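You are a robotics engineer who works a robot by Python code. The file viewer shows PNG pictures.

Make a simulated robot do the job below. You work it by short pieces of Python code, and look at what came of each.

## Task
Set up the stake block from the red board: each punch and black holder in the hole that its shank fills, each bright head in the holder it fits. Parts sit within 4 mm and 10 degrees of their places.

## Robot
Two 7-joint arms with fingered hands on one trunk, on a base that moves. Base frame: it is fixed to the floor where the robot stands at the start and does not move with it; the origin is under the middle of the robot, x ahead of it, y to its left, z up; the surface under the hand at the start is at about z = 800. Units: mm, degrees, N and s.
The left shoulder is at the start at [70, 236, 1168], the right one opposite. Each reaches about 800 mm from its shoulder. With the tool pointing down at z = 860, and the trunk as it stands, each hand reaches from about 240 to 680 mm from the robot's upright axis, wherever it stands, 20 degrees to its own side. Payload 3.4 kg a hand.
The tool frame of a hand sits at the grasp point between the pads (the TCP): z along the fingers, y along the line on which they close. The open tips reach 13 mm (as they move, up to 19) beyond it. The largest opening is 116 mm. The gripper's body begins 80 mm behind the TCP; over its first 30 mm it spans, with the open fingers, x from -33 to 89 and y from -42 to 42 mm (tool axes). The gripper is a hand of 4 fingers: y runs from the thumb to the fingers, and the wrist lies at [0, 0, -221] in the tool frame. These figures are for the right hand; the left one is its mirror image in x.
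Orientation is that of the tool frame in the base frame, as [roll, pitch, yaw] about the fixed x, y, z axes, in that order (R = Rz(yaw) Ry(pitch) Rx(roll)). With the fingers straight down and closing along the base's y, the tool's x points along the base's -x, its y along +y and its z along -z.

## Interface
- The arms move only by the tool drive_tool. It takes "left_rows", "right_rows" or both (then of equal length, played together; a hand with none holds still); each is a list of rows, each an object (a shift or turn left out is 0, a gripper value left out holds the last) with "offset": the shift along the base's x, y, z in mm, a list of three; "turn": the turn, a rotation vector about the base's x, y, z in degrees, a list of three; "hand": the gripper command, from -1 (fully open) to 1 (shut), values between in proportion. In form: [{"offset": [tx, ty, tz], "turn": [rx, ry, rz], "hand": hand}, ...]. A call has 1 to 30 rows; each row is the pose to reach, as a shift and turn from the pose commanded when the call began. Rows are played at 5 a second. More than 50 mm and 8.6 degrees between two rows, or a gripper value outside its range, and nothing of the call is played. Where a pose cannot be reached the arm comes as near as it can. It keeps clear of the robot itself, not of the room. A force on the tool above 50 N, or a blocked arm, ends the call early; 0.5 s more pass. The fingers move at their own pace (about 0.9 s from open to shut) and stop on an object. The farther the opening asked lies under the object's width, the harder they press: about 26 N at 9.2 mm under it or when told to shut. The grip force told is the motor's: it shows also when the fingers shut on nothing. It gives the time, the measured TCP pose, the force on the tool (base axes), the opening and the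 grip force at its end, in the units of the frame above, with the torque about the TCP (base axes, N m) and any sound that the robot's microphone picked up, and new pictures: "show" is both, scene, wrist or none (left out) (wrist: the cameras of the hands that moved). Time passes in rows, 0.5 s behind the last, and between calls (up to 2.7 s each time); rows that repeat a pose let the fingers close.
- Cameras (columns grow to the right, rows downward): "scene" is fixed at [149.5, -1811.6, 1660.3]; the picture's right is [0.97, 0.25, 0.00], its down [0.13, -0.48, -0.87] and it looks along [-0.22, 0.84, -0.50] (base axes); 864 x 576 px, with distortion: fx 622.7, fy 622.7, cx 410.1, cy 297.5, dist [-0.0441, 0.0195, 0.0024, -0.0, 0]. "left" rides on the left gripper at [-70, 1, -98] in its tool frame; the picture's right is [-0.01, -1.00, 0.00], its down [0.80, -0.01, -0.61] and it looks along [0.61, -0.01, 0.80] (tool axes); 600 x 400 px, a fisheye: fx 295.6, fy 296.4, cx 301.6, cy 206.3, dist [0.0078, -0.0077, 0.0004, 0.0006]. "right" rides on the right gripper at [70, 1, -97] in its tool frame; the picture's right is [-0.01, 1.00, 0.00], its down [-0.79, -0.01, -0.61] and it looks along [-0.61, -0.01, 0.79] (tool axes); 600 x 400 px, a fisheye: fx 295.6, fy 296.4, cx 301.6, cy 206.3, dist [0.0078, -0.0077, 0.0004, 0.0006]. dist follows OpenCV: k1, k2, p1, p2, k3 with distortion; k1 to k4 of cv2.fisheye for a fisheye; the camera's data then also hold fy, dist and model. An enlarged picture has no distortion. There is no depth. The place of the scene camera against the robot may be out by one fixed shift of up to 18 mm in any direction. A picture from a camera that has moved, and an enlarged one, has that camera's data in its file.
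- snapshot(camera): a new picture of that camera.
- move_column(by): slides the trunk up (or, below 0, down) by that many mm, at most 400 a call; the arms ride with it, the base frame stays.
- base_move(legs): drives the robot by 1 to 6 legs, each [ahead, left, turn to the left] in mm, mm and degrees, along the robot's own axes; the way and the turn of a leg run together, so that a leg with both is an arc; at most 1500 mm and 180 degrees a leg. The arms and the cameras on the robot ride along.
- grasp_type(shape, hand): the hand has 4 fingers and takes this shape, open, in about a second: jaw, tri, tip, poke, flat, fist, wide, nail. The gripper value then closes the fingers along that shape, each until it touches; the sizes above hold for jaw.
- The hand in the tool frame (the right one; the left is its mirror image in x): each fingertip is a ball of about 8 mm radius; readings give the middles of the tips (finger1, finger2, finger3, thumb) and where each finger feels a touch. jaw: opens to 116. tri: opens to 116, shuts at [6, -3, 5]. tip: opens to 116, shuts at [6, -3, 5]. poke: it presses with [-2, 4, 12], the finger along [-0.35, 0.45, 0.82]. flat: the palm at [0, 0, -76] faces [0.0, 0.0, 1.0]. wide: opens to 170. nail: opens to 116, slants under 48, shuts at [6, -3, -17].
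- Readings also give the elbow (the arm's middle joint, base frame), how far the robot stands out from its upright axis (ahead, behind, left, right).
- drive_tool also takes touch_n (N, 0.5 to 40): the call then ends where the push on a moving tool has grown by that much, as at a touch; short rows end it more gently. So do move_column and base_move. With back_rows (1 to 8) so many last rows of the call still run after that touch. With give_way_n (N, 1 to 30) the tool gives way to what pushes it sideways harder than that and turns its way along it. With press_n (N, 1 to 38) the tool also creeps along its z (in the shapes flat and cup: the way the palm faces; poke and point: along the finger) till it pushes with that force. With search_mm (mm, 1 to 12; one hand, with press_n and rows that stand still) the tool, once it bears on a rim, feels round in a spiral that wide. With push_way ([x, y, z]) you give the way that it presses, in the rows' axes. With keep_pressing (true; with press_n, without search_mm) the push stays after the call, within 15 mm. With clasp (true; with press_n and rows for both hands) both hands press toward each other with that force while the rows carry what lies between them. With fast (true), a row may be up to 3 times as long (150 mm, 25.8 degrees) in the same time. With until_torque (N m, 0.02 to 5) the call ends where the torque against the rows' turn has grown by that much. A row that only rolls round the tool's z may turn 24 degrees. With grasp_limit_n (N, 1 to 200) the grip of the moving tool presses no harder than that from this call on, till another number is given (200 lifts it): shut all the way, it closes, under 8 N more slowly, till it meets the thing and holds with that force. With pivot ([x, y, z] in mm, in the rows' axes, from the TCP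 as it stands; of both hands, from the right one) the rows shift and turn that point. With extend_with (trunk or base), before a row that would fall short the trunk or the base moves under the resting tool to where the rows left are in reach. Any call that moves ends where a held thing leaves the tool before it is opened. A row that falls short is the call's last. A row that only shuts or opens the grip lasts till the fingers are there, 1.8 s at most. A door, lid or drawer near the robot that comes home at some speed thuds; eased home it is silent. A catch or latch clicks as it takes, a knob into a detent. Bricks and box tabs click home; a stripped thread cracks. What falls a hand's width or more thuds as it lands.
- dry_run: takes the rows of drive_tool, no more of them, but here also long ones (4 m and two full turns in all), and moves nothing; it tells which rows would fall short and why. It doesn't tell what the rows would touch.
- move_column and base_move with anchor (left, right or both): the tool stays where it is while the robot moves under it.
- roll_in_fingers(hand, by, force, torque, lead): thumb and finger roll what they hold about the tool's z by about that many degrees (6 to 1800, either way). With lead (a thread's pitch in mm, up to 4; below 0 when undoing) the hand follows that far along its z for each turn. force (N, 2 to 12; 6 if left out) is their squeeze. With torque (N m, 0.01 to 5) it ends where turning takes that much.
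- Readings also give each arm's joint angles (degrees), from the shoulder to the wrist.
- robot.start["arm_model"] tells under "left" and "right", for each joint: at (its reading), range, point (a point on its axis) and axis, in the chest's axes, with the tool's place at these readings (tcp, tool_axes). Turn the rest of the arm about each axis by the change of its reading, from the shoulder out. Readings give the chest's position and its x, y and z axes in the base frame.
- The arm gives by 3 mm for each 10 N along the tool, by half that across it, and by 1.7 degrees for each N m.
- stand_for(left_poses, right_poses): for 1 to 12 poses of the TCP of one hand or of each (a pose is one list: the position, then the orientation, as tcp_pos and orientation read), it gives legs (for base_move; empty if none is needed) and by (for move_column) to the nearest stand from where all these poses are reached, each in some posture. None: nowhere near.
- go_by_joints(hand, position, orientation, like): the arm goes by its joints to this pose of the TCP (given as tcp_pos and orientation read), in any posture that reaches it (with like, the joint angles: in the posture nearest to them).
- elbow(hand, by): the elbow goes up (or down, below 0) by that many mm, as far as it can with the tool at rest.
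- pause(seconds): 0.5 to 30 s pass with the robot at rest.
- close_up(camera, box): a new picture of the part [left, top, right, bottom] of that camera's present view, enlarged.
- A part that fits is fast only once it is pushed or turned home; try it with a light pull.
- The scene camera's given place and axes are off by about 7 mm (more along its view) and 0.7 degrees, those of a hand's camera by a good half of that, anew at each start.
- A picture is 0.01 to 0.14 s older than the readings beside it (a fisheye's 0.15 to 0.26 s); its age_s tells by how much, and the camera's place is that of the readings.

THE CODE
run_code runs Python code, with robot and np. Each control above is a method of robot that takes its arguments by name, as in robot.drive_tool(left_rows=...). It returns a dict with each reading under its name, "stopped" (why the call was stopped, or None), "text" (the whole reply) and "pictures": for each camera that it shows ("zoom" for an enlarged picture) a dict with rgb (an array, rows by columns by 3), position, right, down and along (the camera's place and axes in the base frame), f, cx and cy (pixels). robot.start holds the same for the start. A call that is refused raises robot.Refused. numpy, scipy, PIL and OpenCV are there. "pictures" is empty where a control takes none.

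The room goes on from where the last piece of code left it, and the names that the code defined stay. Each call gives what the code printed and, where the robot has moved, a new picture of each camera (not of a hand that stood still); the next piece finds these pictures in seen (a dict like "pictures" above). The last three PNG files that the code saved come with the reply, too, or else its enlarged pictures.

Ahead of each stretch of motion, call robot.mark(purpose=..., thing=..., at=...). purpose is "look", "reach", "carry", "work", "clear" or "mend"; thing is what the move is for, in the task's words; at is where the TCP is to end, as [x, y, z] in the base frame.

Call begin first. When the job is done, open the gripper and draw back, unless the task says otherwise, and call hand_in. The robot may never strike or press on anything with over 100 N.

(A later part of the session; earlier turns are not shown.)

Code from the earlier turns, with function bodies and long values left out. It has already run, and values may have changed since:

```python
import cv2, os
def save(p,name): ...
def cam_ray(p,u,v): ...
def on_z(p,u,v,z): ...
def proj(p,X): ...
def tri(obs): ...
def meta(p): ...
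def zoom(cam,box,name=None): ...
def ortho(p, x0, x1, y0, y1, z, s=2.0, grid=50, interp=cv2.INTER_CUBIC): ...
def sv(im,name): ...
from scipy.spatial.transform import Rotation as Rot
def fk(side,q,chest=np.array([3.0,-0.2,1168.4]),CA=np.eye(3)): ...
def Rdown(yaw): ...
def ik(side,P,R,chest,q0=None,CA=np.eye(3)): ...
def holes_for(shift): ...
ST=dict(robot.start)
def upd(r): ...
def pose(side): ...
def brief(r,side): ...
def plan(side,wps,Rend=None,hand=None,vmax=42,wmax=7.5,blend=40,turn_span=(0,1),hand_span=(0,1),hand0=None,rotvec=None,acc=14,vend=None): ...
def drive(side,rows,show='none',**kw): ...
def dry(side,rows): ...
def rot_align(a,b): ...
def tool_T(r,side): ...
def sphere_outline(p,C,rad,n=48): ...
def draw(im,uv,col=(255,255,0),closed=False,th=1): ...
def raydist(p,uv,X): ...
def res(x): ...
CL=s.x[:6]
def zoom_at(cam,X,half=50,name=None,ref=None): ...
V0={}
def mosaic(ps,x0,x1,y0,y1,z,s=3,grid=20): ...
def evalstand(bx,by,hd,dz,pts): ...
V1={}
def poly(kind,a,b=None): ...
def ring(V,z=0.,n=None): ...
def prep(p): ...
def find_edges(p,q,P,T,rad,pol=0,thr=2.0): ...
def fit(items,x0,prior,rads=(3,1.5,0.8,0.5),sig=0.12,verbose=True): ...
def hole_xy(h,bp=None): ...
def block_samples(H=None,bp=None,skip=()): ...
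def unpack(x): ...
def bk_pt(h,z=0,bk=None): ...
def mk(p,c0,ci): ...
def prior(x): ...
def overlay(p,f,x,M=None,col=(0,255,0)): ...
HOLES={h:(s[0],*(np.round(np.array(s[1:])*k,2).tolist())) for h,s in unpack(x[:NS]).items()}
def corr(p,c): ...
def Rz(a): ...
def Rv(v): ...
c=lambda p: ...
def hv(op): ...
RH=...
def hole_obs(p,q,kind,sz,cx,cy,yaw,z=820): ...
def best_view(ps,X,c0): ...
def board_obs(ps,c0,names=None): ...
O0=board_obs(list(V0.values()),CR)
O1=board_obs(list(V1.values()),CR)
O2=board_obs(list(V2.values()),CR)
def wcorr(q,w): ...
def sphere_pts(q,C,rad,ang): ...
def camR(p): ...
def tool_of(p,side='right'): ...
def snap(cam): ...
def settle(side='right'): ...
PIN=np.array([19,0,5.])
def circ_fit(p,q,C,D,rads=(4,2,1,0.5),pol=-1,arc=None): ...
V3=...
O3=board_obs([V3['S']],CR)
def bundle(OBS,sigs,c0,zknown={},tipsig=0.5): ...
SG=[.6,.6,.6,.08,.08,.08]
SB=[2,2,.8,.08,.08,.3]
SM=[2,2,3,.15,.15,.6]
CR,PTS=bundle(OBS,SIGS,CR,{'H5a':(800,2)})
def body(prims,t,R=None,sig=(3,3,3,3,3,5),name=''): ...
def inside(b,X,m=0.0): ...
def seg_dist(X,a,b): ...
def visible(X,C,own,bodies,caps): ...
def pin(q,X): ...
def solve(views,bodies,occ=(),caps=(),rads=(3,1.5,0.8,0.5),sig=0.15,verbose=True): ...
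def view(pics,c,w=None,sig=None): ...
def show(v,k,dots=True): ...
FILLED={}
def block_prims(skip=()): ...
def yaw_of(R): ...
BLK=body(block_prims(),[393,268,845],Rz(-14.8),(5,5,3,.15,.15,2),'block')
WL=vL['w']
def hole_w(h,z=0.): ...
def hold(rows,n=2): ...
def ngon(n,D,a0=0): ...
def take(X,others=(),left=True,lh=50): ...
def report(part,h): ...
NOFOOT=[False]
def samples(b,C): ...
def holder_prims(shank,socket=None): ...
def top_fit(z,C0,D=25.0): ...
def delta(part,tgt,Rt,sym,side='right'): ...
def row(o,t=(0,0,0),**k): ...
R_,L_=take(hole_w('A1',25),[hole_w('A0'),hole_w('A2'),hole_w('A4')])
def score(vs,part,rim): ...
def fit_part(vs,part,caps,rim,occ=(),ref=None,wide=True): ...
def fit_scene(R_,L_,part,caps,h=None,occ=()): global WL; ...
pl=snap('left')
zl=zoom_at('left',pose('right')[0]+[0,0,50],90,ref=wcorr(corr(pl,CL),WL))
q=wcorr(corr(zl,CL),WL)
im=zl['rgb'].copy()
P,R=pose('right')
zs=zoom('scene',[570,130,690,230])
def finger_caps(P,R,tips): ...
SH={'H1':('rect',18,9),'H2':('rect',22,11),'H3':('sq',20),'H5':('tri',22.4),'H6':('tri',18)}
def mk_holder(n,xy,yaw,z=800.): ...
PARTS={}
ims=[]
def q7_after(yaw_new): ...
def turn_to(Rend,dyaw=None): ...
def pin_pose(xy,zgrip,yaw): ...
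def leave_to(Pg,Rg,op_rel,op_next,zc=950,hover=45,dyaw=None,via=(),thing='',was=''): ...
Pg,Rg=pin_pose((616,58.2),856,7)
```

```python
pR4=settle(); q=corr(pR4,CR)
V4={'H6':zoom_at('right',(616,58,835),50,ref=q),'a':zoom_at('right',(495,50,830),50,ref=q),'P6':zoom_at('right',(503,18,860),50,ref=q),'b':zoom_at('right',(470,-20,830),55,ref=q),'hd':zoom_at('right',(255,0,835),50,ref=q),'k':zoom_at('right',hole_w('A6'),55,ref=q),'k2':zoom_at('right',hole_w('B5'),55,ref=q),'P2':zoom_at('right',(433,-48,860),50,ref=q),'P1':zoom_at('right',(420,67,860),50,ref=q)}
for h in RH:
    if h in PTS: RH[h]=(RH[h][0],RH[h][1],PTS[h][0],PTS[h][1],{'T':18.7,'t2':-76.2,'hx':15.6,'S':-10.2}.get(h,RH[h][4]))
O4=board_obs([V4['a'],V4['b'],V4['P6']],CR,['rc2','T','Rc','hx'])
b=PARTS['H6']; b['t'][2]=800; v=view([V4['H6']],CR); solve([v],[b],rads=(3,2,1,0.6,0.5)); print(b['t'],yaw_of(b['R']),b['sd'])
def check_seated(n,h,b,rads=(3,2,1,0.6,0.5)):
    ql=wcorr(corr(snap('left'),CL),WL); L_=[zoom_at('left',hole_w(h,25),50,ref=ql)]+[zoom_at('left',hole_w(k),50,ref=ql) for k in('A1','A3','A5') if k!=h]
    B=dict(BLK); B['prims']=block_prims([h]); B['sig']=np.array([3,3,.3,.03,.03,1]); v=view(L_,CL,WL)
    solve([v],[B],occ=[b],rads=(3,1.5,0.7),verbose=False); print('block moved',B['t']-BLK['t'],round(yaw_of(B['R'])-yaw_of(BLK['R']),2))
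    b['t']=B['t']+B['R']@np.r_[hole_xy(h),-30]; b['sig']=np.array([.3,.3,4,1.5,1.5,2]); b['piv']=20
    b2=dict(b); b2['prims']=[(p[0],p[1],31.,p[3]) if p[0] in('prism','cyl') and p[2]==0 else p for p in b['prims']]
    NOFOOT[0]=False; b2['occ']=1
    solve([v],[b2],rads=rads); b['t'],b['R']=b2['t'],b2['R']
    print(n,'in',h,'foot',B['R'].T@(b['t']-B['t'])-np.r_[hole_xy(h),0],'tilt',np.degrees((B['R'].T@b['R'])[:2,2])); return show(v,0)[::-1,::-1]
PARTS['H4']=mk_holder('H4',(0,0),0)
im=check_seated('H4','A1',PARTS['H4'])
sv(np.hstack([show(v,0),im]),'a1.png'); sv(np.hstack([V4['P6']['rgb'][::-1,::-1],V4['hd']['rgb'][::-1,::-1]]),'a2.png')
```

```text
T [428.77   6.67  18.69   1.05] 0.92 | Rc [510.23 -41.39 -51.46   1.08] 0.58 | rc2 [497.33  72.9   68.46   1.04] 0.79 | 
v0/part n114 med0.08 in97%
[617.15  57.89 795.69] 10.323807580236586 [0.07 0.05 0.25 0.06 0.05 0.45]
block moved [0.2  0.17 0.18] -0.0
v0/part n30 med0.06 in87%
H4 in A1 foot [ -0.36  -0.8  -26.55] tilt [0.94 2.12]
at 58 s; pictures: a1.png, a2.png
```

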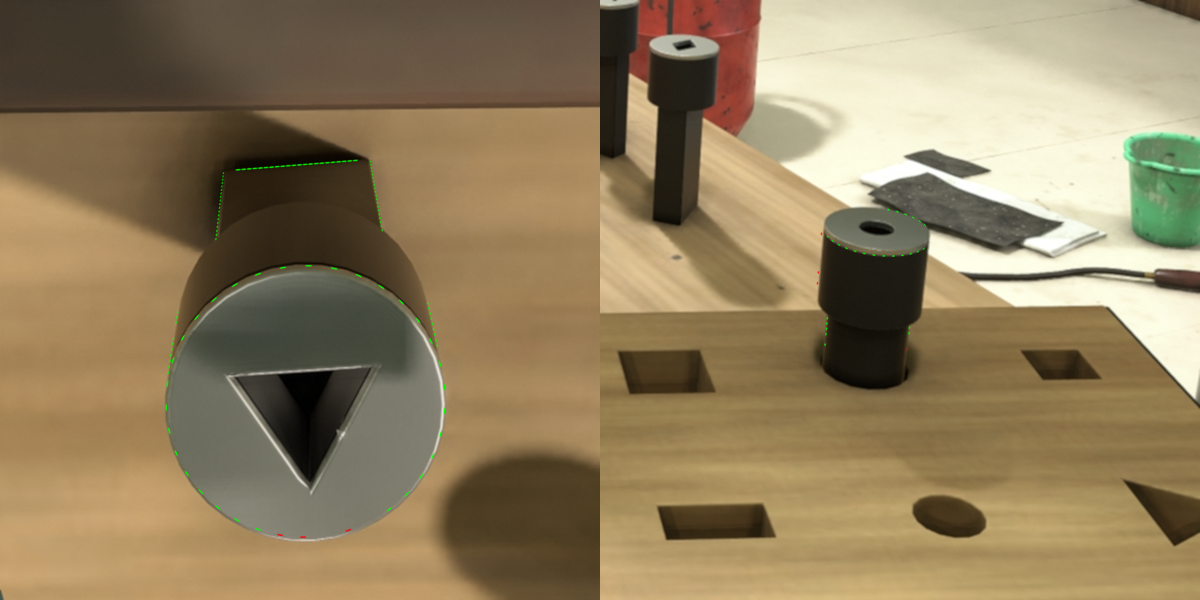

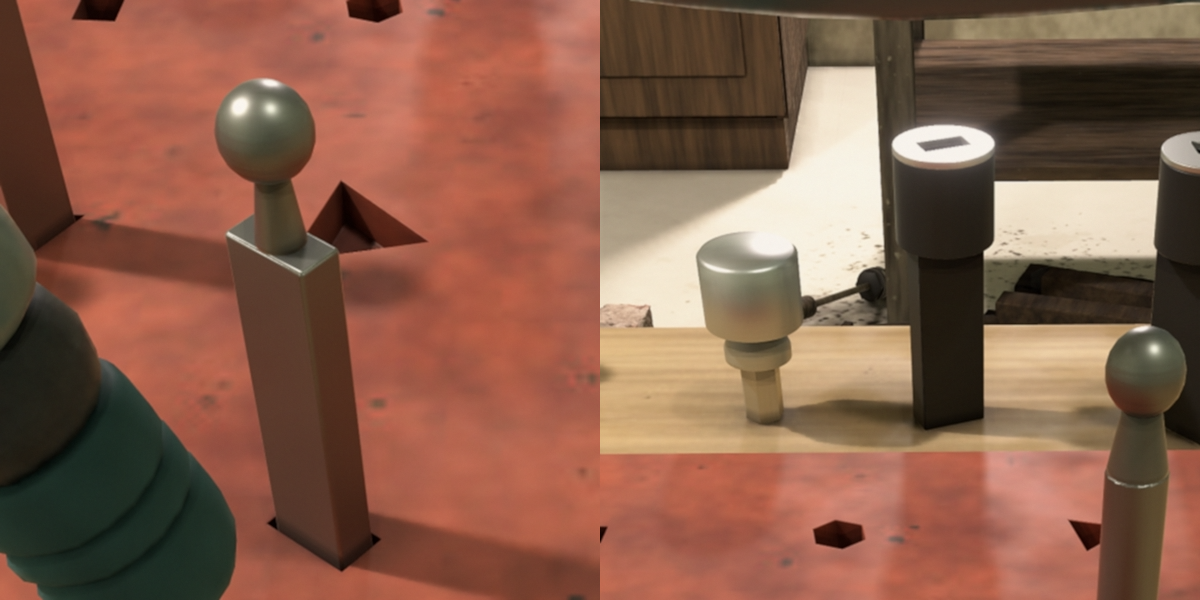

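```python
ql=wcorr(corr(snap('left'),CL),WL); zL=zoom_at('left',hole_w('A1',22),34,ref=ql); q=wcorr(corr(zL,CL),WL); print(zL['f'])
C=hole_w('A1')+[0.2,0.17,0.18]; az=np.arctan2(*(q['position']-C)[[1,0]])
def arc(D,z,a0,a1,n=20):
    t=az+np.radians(np.linspace(a0,a1,n)); return np.c_[D/2*np.cos(t),D/2*np.sin(t),np.full(n,z)],np.c_[-np.sin(t),np.cos(t),0*t]
def vl(D,z0,z1,s,n=12):
    t=az+s*np.radians(88); return np.c_[np.full(n,D/2*np.cos(t)),np.full(n,D/2*np.sin(t)),np.linspace(z0,z1,n)],np.tile([0,0,1.],(n,1))
def f(x):
    D,zb,zt,Dt,zc,Ds=x[:6]
    L=[vl(D,zb+1,zt-2,1),vl(D,zb+1,zt-2,-1),arc(Dt,zt,100,260),arc(D,zc,-75,75),arc(D,zb,58,80,5),arc(D,zb,-80,-58,5),vl(Ds,2,12,1),vl(Ds,2,12,-1),arc(Ds,0.,-60,60)]
    P=np.vstack([l[0] for l in L]); T=np.vstack([l[1] for l in L]); P=P+np.c_[x[6]+x[8]*P[:,2],x[7]+x[9]*P[:,2],0*P[:,2]]
    return q,P+C,T,0,np.r_[np.ones(len(P)-20,bool),np.zeros(20,bool)]
x0=np.array([25.4,17,37,24.8,36.4,19.7,0,0,0,0]); x,sd,M=fit([(zL,f)],x0,lambda x:(x-x0)/[1,3,3,1,3,.5,.3,.3,.005,.005],rads=(2,1,0.5,0.3)); print(x,sd)
i1=overlay(zL,f,x)[::-1,::-1]
# hole depth from the right camera's view of A2
p=R_[2]; save(p,'a2.png'); sv(i1.copy(),'a1.png')
```

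```text
2238.2
fit: [(89, 0.02)]
[24.81 17.24 37.97 24.64 36.56 19.09  0.23 -0.18 -0.    0.  ] [0.05 0.17 0.17 0.2  0.16 0.07 0.17 0.25 0.   0.  ]
at 58 s; pictures: a2.png, a1.png
```

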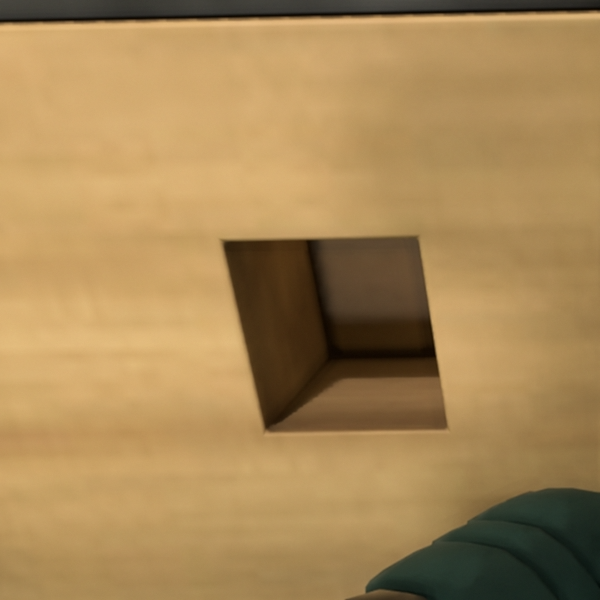

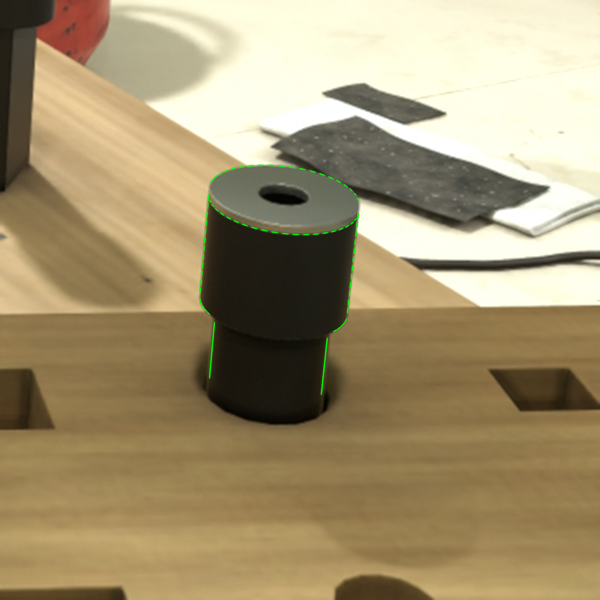

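```python
q=corr(p,CR); T_=on_z(q,265,431,845.0); zs_=np.arange(795,843,0.25); e=[np.linalg.norm((on_z(q,330,357,z)-T_)[:2]) for z in zs_]; print('depth',845-zs_[np.argmin(e)],min(e))
def holder_prims(shank,socket=None):
    return [shank,('cyl',24.9,45.,64.4),('ring',poly('circ',24.8),64.6,-1)]
b=mk_holder('H6',(616,58),10.3); PARTS['H6']=b; v=view([V4['H6']],CR); solve([v],[b],rads=(3,2,1,0.6,0.5)); print(b['t'],yaw_of(b['R']),b['sd'])
sv(show(v,0),'a1.png')
b1=mk_holder('H6',(616,58),10.3); v1=view([V1['H6']],CR); solve([v1],[b1],rads=(3,2,1,0.6,0.5)); print(b1['t'],yaw_of(b1['R']),b1['sd'])
O4['H6']=(V4['H6'],np.array([306,415.])); 
def ctr(v,b): return (v['pics'][0],pin(v['q'][0],(b['t']+b['R'][:,2]*64.6)[None])[0])
O4['H6']=ctr(v,b); O1['H6']=ctr(v1,b1)
O4['H6a']=(V4['H6'],np.array([369.5,158.])); O1['H6a']=(V1['H6'],np.array([290,329.]))
OBS=[O0,O1,O2,O3,O4]; SIGS=[SB,SG,SM,SG,SG]
CRn,PTS=bundle(OBS,SIGS,CR,{'H5a':(800,2)}); print({k:PTS[k] for k in('H4','H5','H5a','H6','H6a','S')})
```

```text
depth 28.0 0.038224348077250274
v0/part n106 med0.08 in89%
[618.17  57.8  799.73] 10.016169996119933 [0.07 0.06 0.25 0.06 0.06 0.43]
v0/part n144 med0.06 in96%
[616.55  57.86 799.83] 9.45468970762347 [0.29 0.11 0.57 0.04 0.07 0.16]
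mount [ -2.12  -5.19   1.6   -0.51  -0.13   0.14 819.14] sd [0.34 0.27 0.46 0.09 0.1  0.11 0.6 ] chi 19.49588833835569 60
[[ 0.14  1.17  0.04  0.01 -0.02  0.02]
 [-0.02  0.1  -0.01  0.01  0.01  0.02]
 [ 0.63 -1.04 -1.31  0.01 -0.01 -0.06]
 [ 0.35 -0.1  -0.02  0.01 -0.   -0.09]
 [-0.4  -0.01  0.06  0.01  0.02  0.02]]
tips [ 0.29 -0.53 -0.04  0.14 -0.19  0.04 -0.12 -0.12 -0.   -0.39 -0.02 -0.11  0.23  0.42  0.08  0.09]
{'H4': array([ 579.6 , -309.53,  865.07]), 'H5': array([ 641.4 , -171.33,  865.36]), 'H5a': array([ 632.72, -180.04,  799.98]), 'H6': array([617.41,  57.82, 864.35]), 'H6a': array([623.86,  50.3 , 798.9 ]), 'S': array([ 452.95, -224.38,  819.15])}
at 58 s; pictures: a1.png
```

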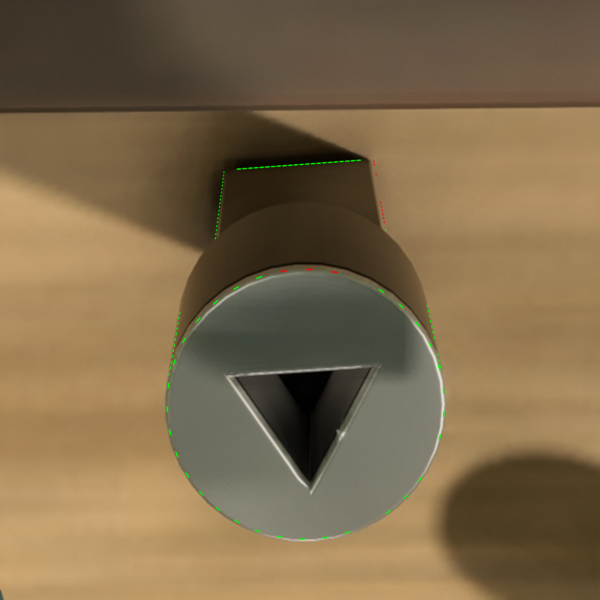

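```python
CR=CRn; DEPTH=28.
SH={'H1':('rect',17.7,8.55),'H2':('rect',21.7,10.5),'H3':('sq',19.7),'H5':('tri',21.9),'H6':('tri',17.4)}
b=mk_holder('H6',(617.5,58),10.0); PARTS['H6']=b; v=view([V4['H6']],CR); solve([v],[b],rads=(2,1,0.6,0.5)); print(b['t'],yaw_of(b['R']),b['sd'])
def grip(b,hgrip,op,yaw=None,limit=12,hand=1):
    settle(); P,R=pose('right'); Rg=Rdown(yaw_of(R) if yaw is None else yaw)
    Pg=b['t']+b['R'][:,2]*hgrip-Rg@PIN
    rows=plan('right',[Pg+[0,0,min(22,(P[2]-Pg[2])*0.55)],Pg],Rg,vmax=18,acc=8,blend=12,turn_span=(0,0.6))
    last=rows[-1]; rows+=[dict(last,hand=hv(op-8)),dict(last,hand=hand),dict(last,hand=hand)]
    r=drive('right',rows,grasp_limit_n=limit); settle(); P,R=pose('right')
    print('tips',r['right_fingertips'],'touch',r.get('right_touch'),'part in hand',R.T@(b['t']+b['R'][:,2]*hgrip-P))
    b['inh']=(R.T@(b['t']-P),R.T@b['R']); return r
r=grip(b,56,44)
```

```text
v0/part n116 med0.02 in99%
[618.11  58.04 800.03] 9.947657931683436 [0.06 0.05 0.22 0.06 0.06 0.45]
t 61.4 stop None | pos [600.9, 55.7, 860.6] ori [179.8, -0.3, 6.7] F [0.9, 0.1, 0.0] open 14.5 gf 7.3 q [77.5, 27.7, -93.9, 74.9, -98.7, 77.6, -48.2]
tips [[18.2, 18.8, 4.6], [-18.5, 5.8, 4.9], [-19.1, -8.2, 4.9], [18.0, -21.4, 4.2]] touch [[18.0, 10.8, 5.2], None, None, [19.2, -13.5, 3.6]] part in hand [17.52 -0.27  4.27]
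at 61 s; pictures: scene, right
```

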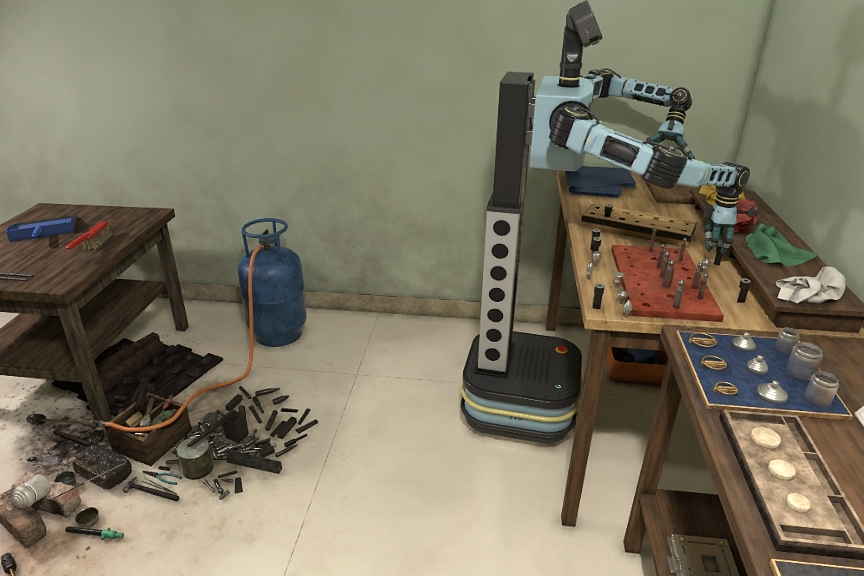

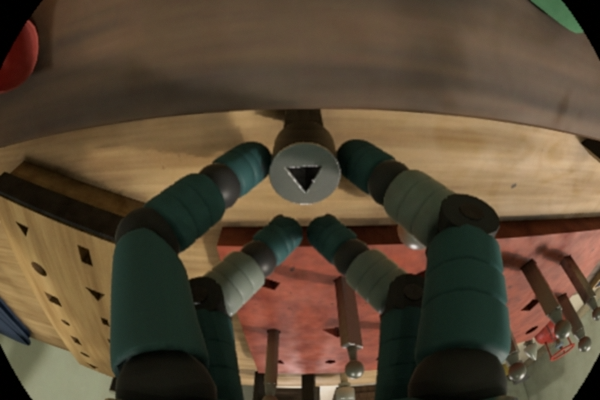

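```python
SYM={'sq':90,'rect':180,'tri':120,'round':0,'hex':60,'dia':180,'circ':0}
def carry(b,tgt,Rpart,zc,thing,via=(),dyaw=None,depth=DEPTH,hover=8):
    settle(); P,R=pose('right'); it,iR=b['inh']
    Rh=Rdown(yaw_of(Rpart@iR.T)); Ph=tgt+[0,0,hover]-Rh@it
    wps=[[P[0],P[1],zc]]+list(via)+[[Ph[0],Ph[1],max(zc-b.get('drop',0),Ph[2]+30)],Ph]
    L=sum(np.linalg.norm(np.array(y)-np.array(x)) for x,y in zip([P]+wps[:-1],wps))
    rows=plan('right',wps,rotvec=turn_to(Rh,dyaw),blend=[b.get('b0',45)]+[60]*len(via)+[b.get('b1',35)],turn_span=(min(.45,(zc-P[2])*0.55/L),1-min(.25,35/L)),vmax=44,wmax=8.3,acc=11)
    d_=robot.dry_run(right_rows=rows[:30])
    if 'every row is in reach' not in d_['text']: print(d_['text']); return None
    robot.mark(purpose='carry',thing=thing,at=[float(Ph[0]),float(Ph[1]),float(Ph[2]-hover-depth)])
    return drive('right',hold(rows))
def free_holes(h,n=3):
    P,R=pose('right'); q=corr(snap('right'),CR); caps=finger_caps(P,R,ST['right_fingertips']); out=[]
    for k in HOLES:
        if k==h or k in FILLED: continue
        X=hole_w(k); uv=proj(q,X)
        if 25<uv[0]<575 and 5<uv[1]<345 and visible(X[None],q['position'],None,placed(),caps)[0]: out.append((np.linalg.norm(X-hole_w(h)),k))
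    return [k for _,k in sorted(out)][:n]
def placed(): return [PARTS[n] for n in FILLED.values() if n in PARTS]
def measure(b,h,hz=22):
    settle(); P,R=pose('right'); b['t'],b['R']=P+R@b['inh'][0],R@b['inh'][1]; b['sig']=np.array([3,3,3,3,3,4 if SYM[HOLES[h][0]] else .01]); b['piv']=40
    fh=free_holes(h); R_,_=take(hole_w(h,hz),[hole_w(k) for k in fh],left=False)
    ql=wcorr(corr(snap('left'),CL),WL); L_=[zoom_at('left',hole_w(h,hz),40,ref=ql)]+[zoom_at('left',(hole_w('A%d'%k)+hole_w('B%d'%k))/2,55,ref=ql) for k in(1,3,5)]
    BLK['prims']=block_prims([h]); caps=finger_caps(P,R,ST['right_fingertips'])
    vR,vL=fit_scene(R_,L_,b,caps,h,occ=placed()); e,Rr=report(b,h); b['inh']=(R.T@(b['t']-P),R.T@b['R'])
    print('in hand',b['inh'][0],'lean',np.degrees(b['inh'][1][:2,2]))
    sv(np.hstack([show(vR,0),show(vL,0)[::-1,::-1]]),'a1.png'); return e
b=PARTS['H6']
r=carry(b,hole_w('A5'),BLK['R'],950,'black holder'); print(r['right_fingertips'],r.get('right_touch'))
e=measure(b,'A5')
```

```text
t 64.7 stop None | pos [463.5, 217.0, 914.8] ori [180.0, 0.2, -17.7] F [0.0, 0.0, -1.9] open 14.4 gf 11.8 q [81.3, 13.4, -93.9, 96.5, -99.2, 85.0, 11.4]
[[18.5, 15.8, 4.1], [-19.2, 3.6, 3.4], [-19.2, -6.5, 3.8], [17.4, -18.7, 3.4]] [[17.7, 11.4, 4.0], None, None, [19.1, -13.4, 3.3]]
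scores [162, 158, 160, 158, 135, 158, 159, 158, 160, 153, 135]
v0/block n35 med0.05 in100% | v0/part n80 med0.07 in99% | v1/block n257 med0.03 in100% | v1/part n86 med0.02 in100%
foot-hole (block axes) [-0.79  1.83 10.12] tilt [-0.05 -0.31] yaw -0.06 sd [0.04 0.03 0.11 0.07 0.05 0.27] | block [392.11 267.03 844.23] -14.84
in hand [18.49 -1.56 59.56] lean [-0.07  0.17]
at 65 s; pictures: scene, right, a1.png
```

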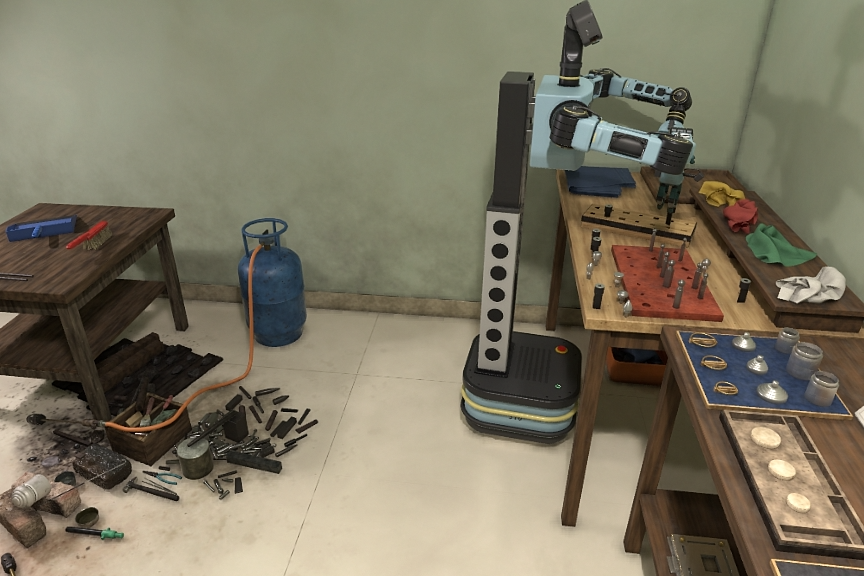

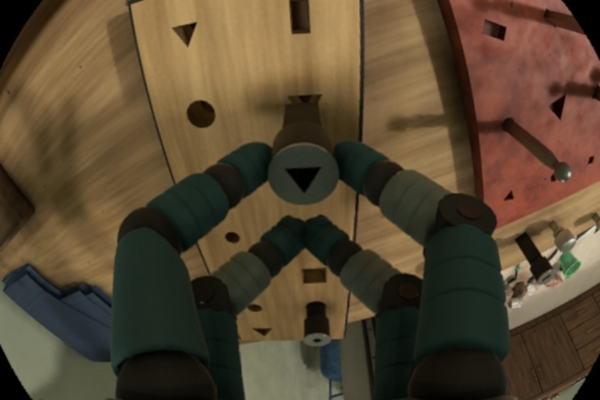

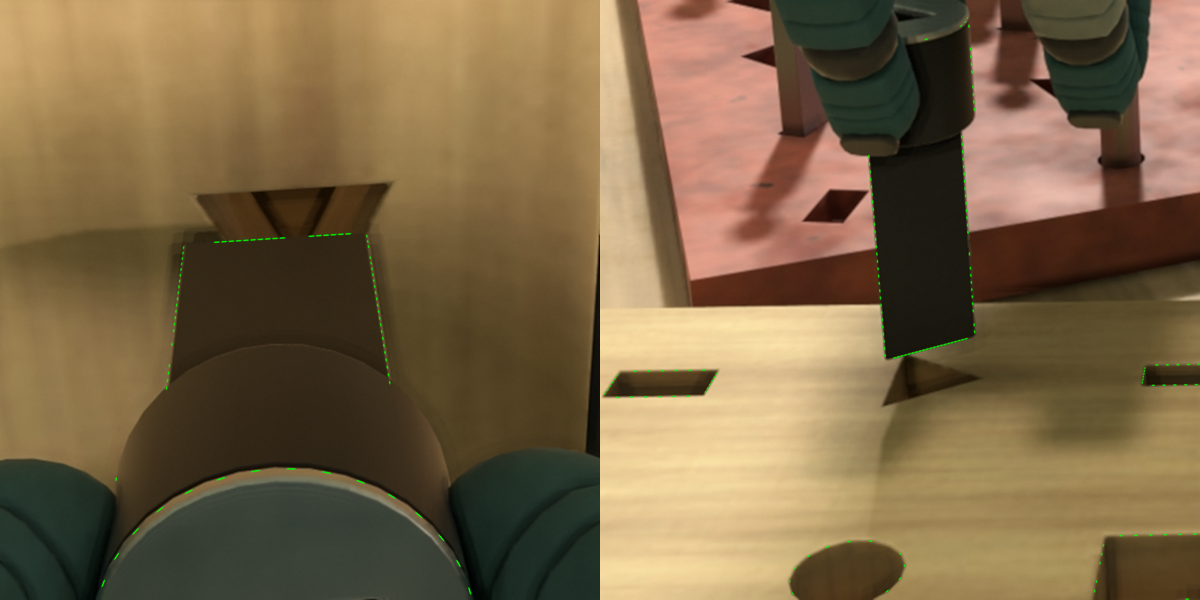

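```python
def approach(b,h,z=4.0,tilt=True):
    settle(); o,t,dR=delta(b,hole_w(h,z),BLK['R'],SYM[HOLES[h][0]])
    if np.linalg.norm(t)<0.7 or not tilt: o=hole_w(h,z)-b['t']; t=np.zeros(3)
    print('move',o,t); o1=o.copy(); o1[2]*=0.5
    n=int(np.ceil(np.linalg.norm(t)/4)); rows=[row(o1*(k+1)/max(n,1),t*(k+1)/max(n,1)) for k in range(max(n,1))]
    return drive('right',hold(rows+[row(o,t)]))
r=approach(b,'A5'); e=measure(b,'A5')
```

```text
move [ 0.29 -1.97 -6.12] [0. 0. 0.]
t 65.5 stop None | pos [464.7, 214.8, 908.2] ori [180.0, 0.3, -17.7] F [0.0, -0.4, -1.1] open 14.4 gf 12.3 q [80.7, 13.9, -94.4, 96.4, -99.7, 84.3, 11.0]
scores [139, 139, 141, 139, 75, 134, 133, 45, 137, 138, 135]
v0/block n38 med0.05 in100% | v0/part n80 med0.04 in100% | v1/block n257 med0.03 in100% | v1/part n85 med0.03 in100%
foot-hole (block axes) [ 0.29 -0.97  4.52] tilt [ 0.02 -0.28] yaw -0.54 sd [0.04 0.03 0.1  0.06 0.05 0.28] | block [392.69 266.25 843.57] -14.93
in hand [18.52 -1.62 59.56] lean [-0.01  0.22]
at 66 s; pictures: scene, right, a1.png
```

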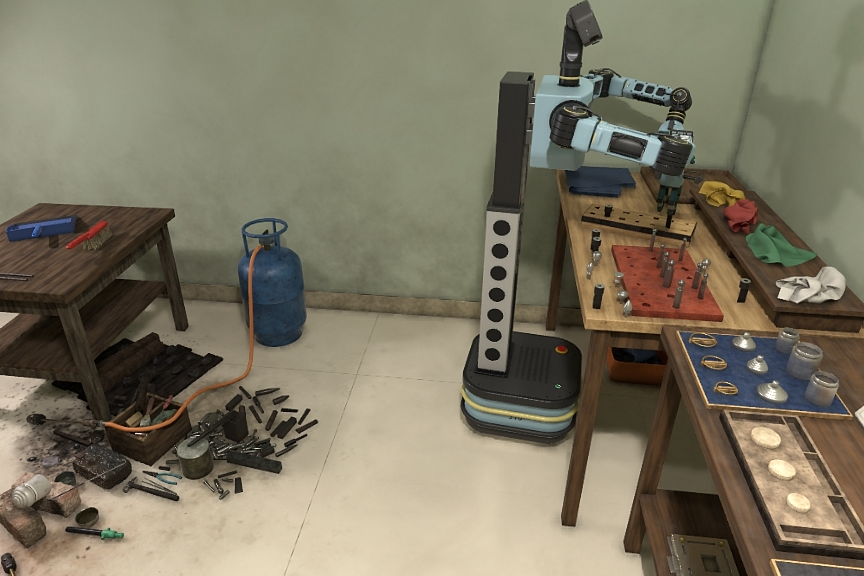

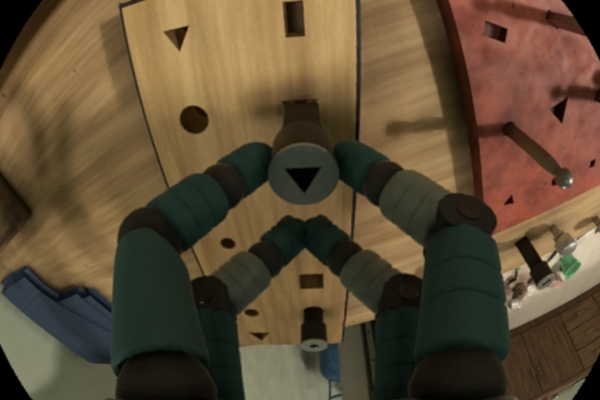

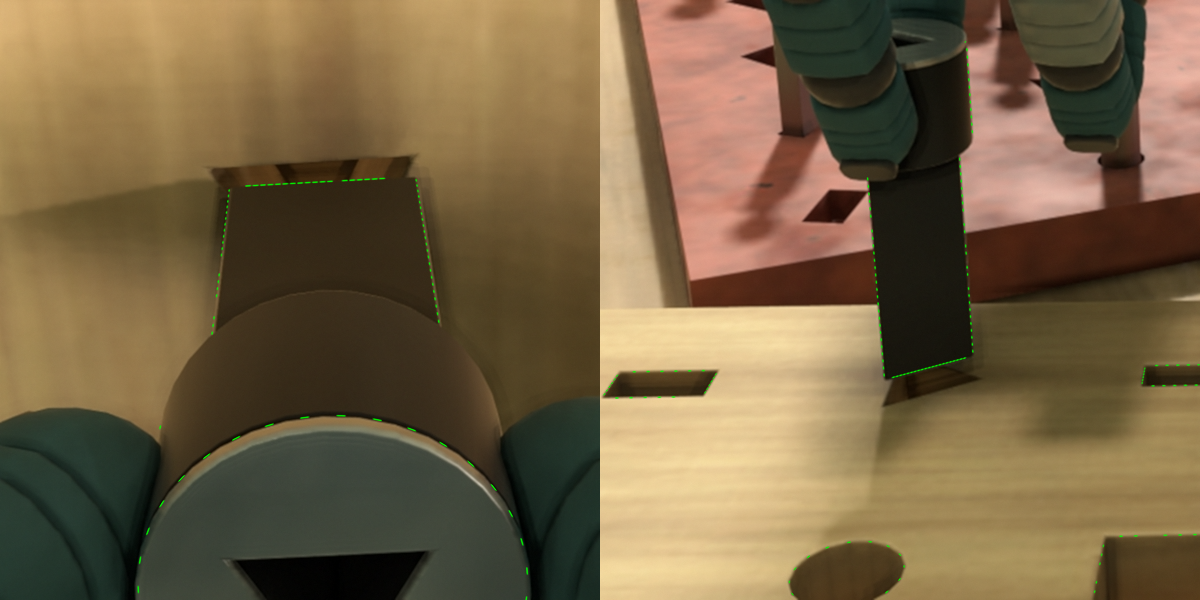

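```python
r=upd(robot.pause(seconds=1.0)); brief(r,'right'); print(r['chest position'],r['robot x, y, heading']); e=measure(b,'A5'); os.remove('a1.png')
```

```text
t 66.5 stop None | pos [464.7, 214.9, 908.3] ori [180.0, 0.2, -17.7] F [-0.5, -0.1, -1.1] open 14.4 gf 11.7 q [80.7, 13.9, -94.4, 96.4, -99.7, 84.3, 11.0]
[63.2, 191.9, 1210.6] [58.9, 189.0, -0.3]
scores [148, 149, 152, 150, 87, 149, 139, 63, 149, 153, 146]
v0/block n38 med0.06 in100% | v0/part n84 med0.05 in98% | v1/block n256 med0.03 in100% | v1/part n89 med0.02 in99%
foot-hole (block axes) [ 0.75 -1.42  4.04] tilt [-0.08 -0.3 ] yaw -0.04 sd [0.04 0.03 0.1  0.06 0.05 0.28] | block [392.49 266.82 844.28] -14.95
in hand [18.55 -1.63 59.49] lean [-0.08  0.24]
at 67 s; pictures: scene, 233_zoom.png, 234_zoom.png, 235_zoom.png
```

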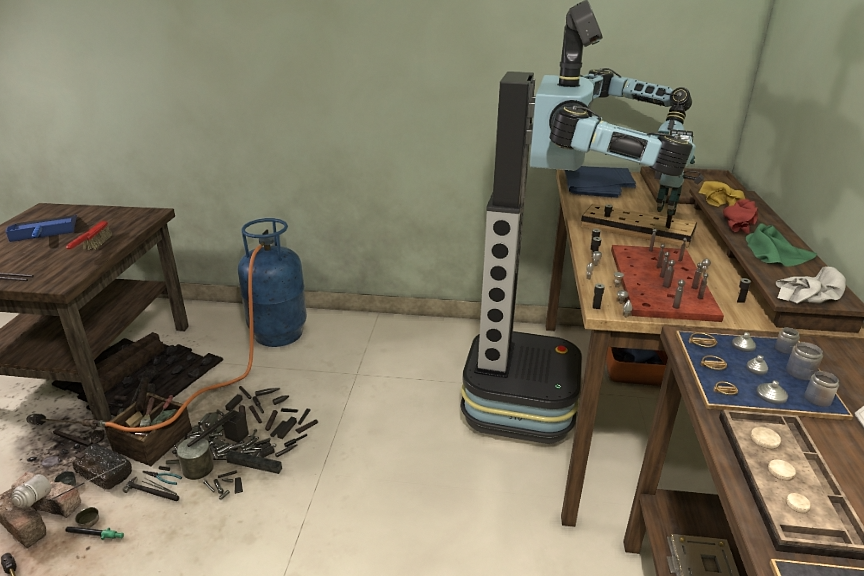

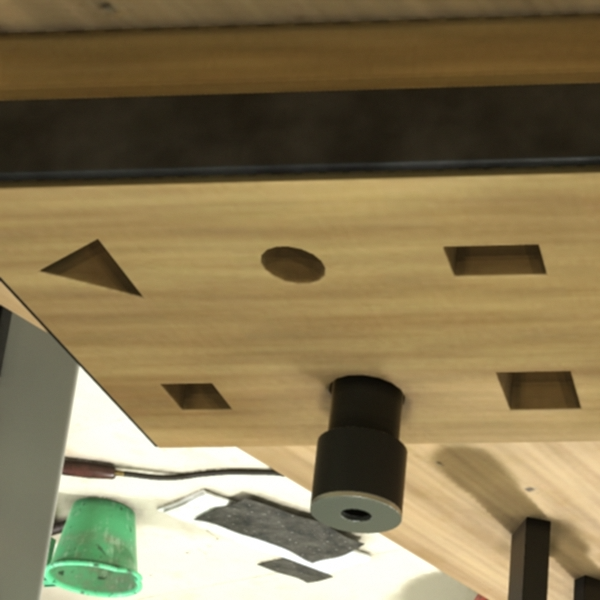

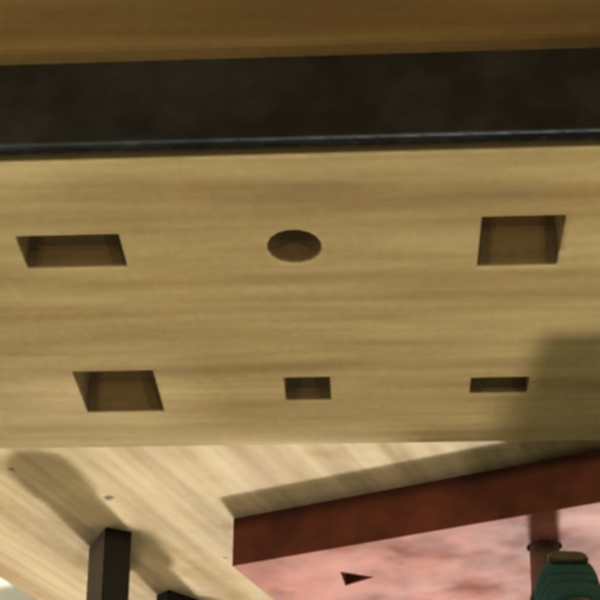

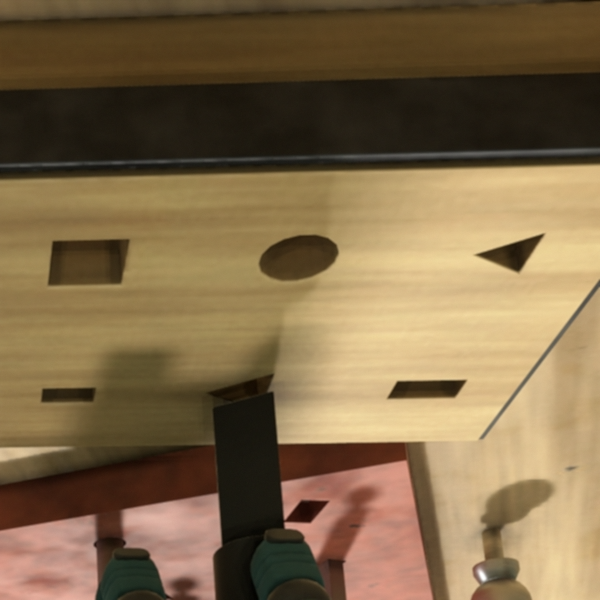

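```python
def hold(rows,n=4): return rows+[dict(rows[-1]) for _ in range(n)]
r=approach(b,'A5',3.0); e=measure(b,'A5')
```

```text
move [-0.36  1.57 -1.04] [0. 0. 0.]
t 67.8 stop None | pos [464.1, 216.9, 907.1] ori [180.0, 0.2, -17.7] F [0.2, 0.4, -1.6] open 14.4 gf 11.9 q [80.6, 13.5, -94.5, 96.1, -99.8, 84.2, 11.1]
scores [150, 151, 150, 154, 64, 153, 150, 158, 151, 154, 151]
v0/block n39 med0.06 in100% | v0/part n85 med0.05 in96% | v1/block n260 med0.03 in100% | v1/part n84 med0.03 in100%
foot-hole (block axes) [0.   0.23 3.13] tilt [-0.02 -0.36] yaw -0.05 sd [0.04 0.03 0.1  0.06 0.05 0.26] | block [391.53 266.53 844.05] -14.74
in hand [18.56 -1.63 59.34] lean [-0.05  0.26]
at 68 s; pictures: scene, a1.png
```

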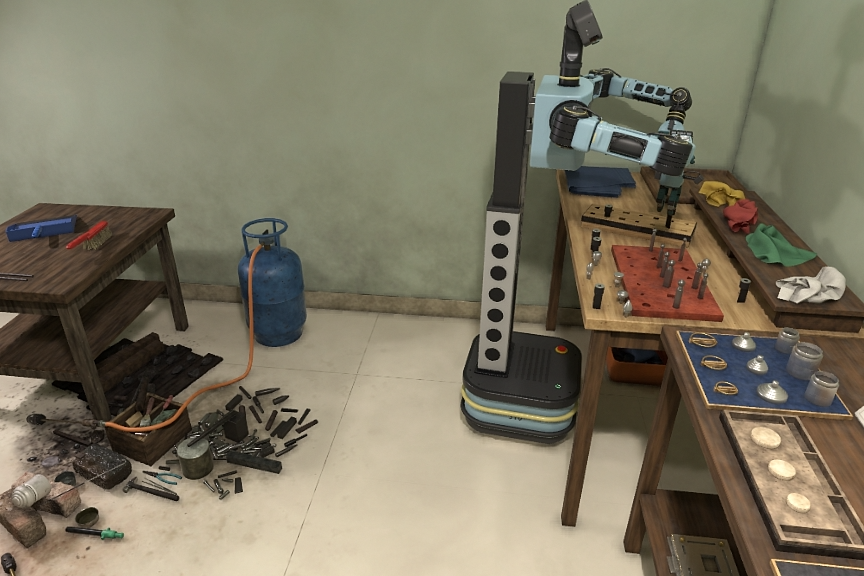

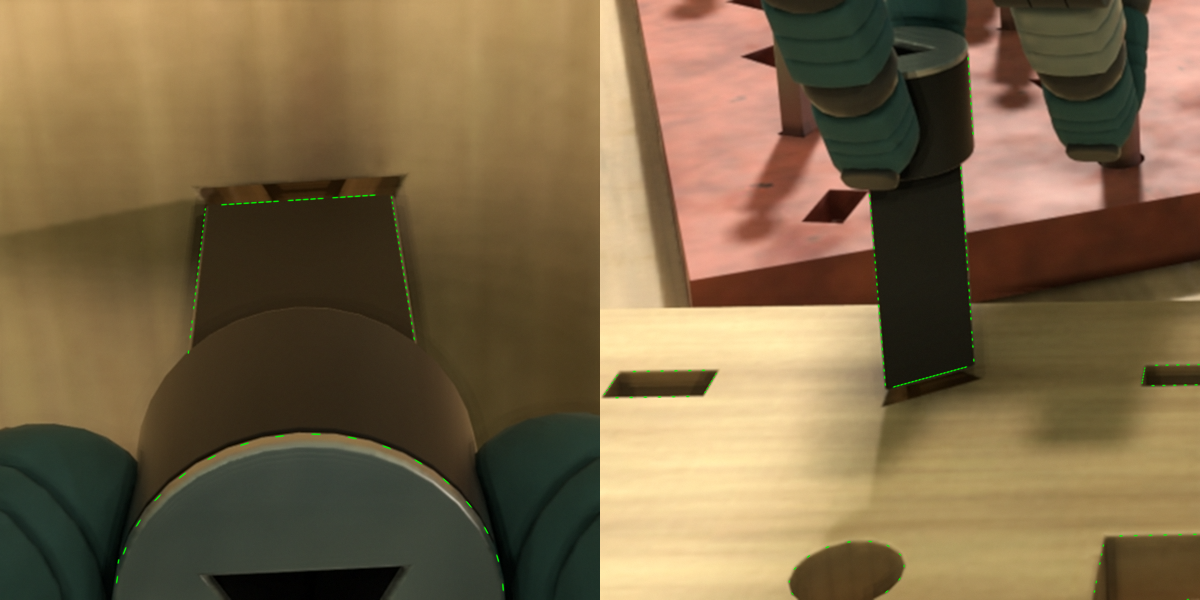

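```python
def insert(b,tgt,Rt,sym,depth=DEPTH,touch=3.5,fix=True):
    settle(); P0,R0=pose('right'); z0=(b['t']-tgt)[2]
    o,t,dR=delta(b,tgt+[0,0,z0],Rt,sym)
    if np.linalg.norm(t)<1.0 or not fix: o=tgt+[0,0,z0]-b['t']; t=np.zeros(3)
    zs=[]; z=z0
    if np.hypot(o[0],o[1])>0.5 or np.linalg.norm(t)>0: zs+=[max(2.5,z0*0.65),max(2.2,z0*0.4)]+([2.0] if np.hypot(o[0],o[1])>1.2 else []); z=zs[-1]
    while z>-depth-2.4:
        z-= 1.3 if z>-1.5 else (min(4.5,max(1.2,(z+depth)*0.55),1.3+(-z)*0.6)); zs.append(z)
    rows=[row(o+[0,0,zz-z0],t) for zz in zs]
    r=drive('right',rows,touch_n=touch); settle(); P,R=pose('right')
    print('rows',len(rows),'foot depth',round((P+R@b['inh'][0]-tgt)[2],1),'touch',r.get('right_touch')); return r
r=insert(b,hole_w('A5'),BLK['R'],120)
```

```text
t 71.3 stop stopped in row 14 (right hand): the force on the tool changed by as much as was asked; the commanded pose now lies on the row's line, as far along as the tool got | pos [465.5, 216.6, 876.1] ori [180.0, 0.2, -17.7] F [-0.1, -0.1, 0.2] open 14.5 gf 12.2 q [78.0, 12.9, -96.9, 94.0, -102.6, 81.3, 10.4]
rows 14 foot depth -26.5 touch [[16.8, 11.5, 4.6], None, None, [19.2, -13.5, 4.1]]
at 71 s; pictures: scene, right
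```

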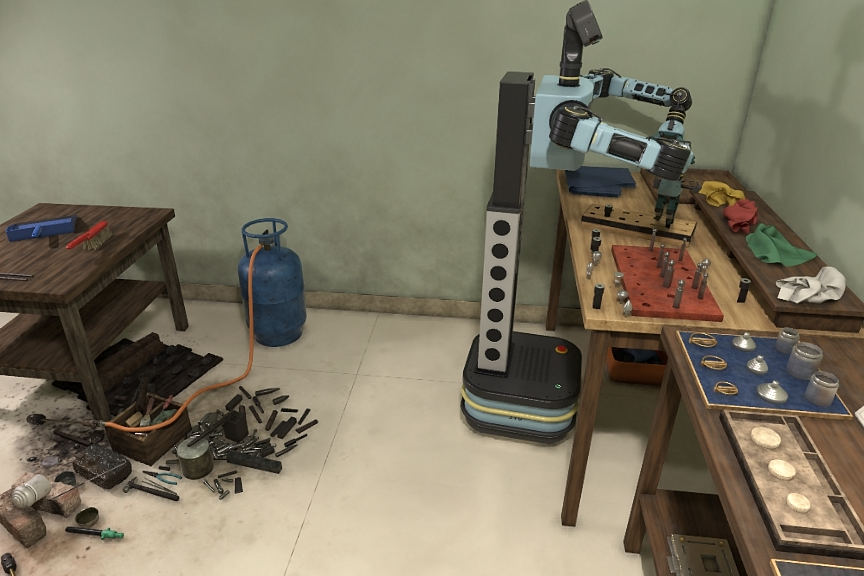

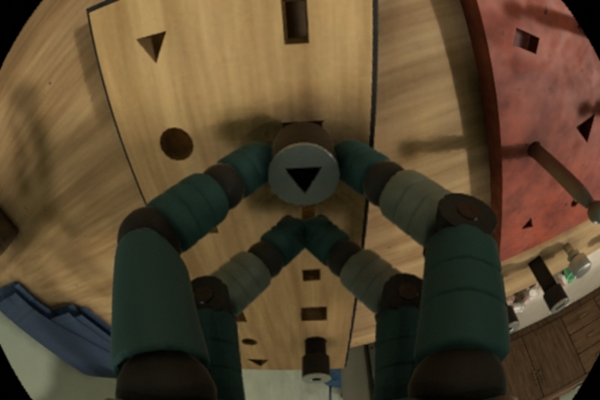

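```python
def seat(n,h):
    FILLED[h]=n; b=PARTS[n]; s=SYM[HOLES[h][0]]; y=yaw_of(BLK['R'].T@b['R'])
    b['t']=hole_w(h,-DEPTH); b['R']=BLK['R']@Rz(s*np.round(y/s) if s else y); b['name']='set'
def look_pick(b,hz=35,rads=(3,2,1,0.6,0.5),half=50):
    p=settle(); q=corr(p,CR); z=zoom_at('right',b['t']+[0,0,hz],half,ref=q); P,R=pose('right')
    t0=b['t'].copy(); b['sig']=np.array([3,3,0.3,.2,.2,6]); b['piv']=0; v=view([z],CR)
    solve([v],[b],caps=finger_caps(P,R,ST['right_fingertips']),rads=rads); print(b['id'],b['t'],'shift',b['t']-t0,'yaw',round(yaw_of(b['R']),1),b['sd']); return show(v,0)
def check_seated(n,h):
    b=PARTS[n]; ql=wcorr(corr(snap('left'),CL),WL); L_=[zoom_at('left',hole_w(h,25),40,ref=ql)]+[zoom_at('left',(hole_w('A%d'%k)+hole_w('B%d'%k))/2,55,ref=ql) for k in(1,3,5)]
    B=dict(BLK); B['prims']=block_prims([h]); B['sig']=np.array([3,3,.3,.03,.03,1]); v=view(L_,CL,WL)
    solve([v],[B],occ=placed(),rads=(3,1.5,0.7),verbose=False)
    b2=dict(b); b2['t']=B['t']+B['R']@np.r_[hole_xy(h),-DEPTH]; b2['sig']=np.array([.05,.05,4,.7,.7,2]); b2['piv']=DEPTH; b2['name']='set'
    solve([v],[b2],occ=[p for p in placed() if p is not b]+[body([('prism',poly('rect',352,130),-45.,-0.9)],B['t'],B['R'])],rads=(3,2,1,0.6,0.5))
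    print(n,'in',h,'foot',B['R'].T@(b2['t']-B['t'])-np.r_[hole_xy(h),0],'tilt',np.degrees((B['R'].T@b2['R'])[:2,2]),'block moved',B['t']-BLK['t']); return show(v,0)[::-1,::-1]
seat('H6','A5'); PARTS['H4']=mk_holder('H4',(0,0),0); seat('H4','A1')
b=mk_holder('H5',(641.4,-171.3),44.7); PARTS['H5']=b
Pg,Rg=pin_pose(b['t'],856,7)
r=leave_to(Pg,Rg,42,44,zc=950,thing='black holder',was='black holder')
i1=look_pick(b); i2=check_seated('H6','A5'); sv(np.hstack([i1,i2]),'a1.png')
```

```text
t 76.7 stop None | pos [622.7, -173.7, 905.2] ori [-180.0, 0.1, 6.6] F [0.3, 1.6, 0.2] open 43.0 gf 0.0 q [79.8, 49.8, -88.9, 67.1, -93.6, 81.3, -79.1]
v0/part n94 med0.02 in97%
H5 [ 643.18 -171.06  800.43] shift [1.78 0.24 0.43] yaw 44.9 [0.09 0.06 0.22 0.07 0.07 0.3 ]
v0/set n78 med0.03 in99%
H6 in A5 foot [  0.12   0.01 -26.67] tilt [-0.15  0.03] block moved [ 0.38 -0.32  0.41]
at 77 s; pictures: scene, right, a1.png
```

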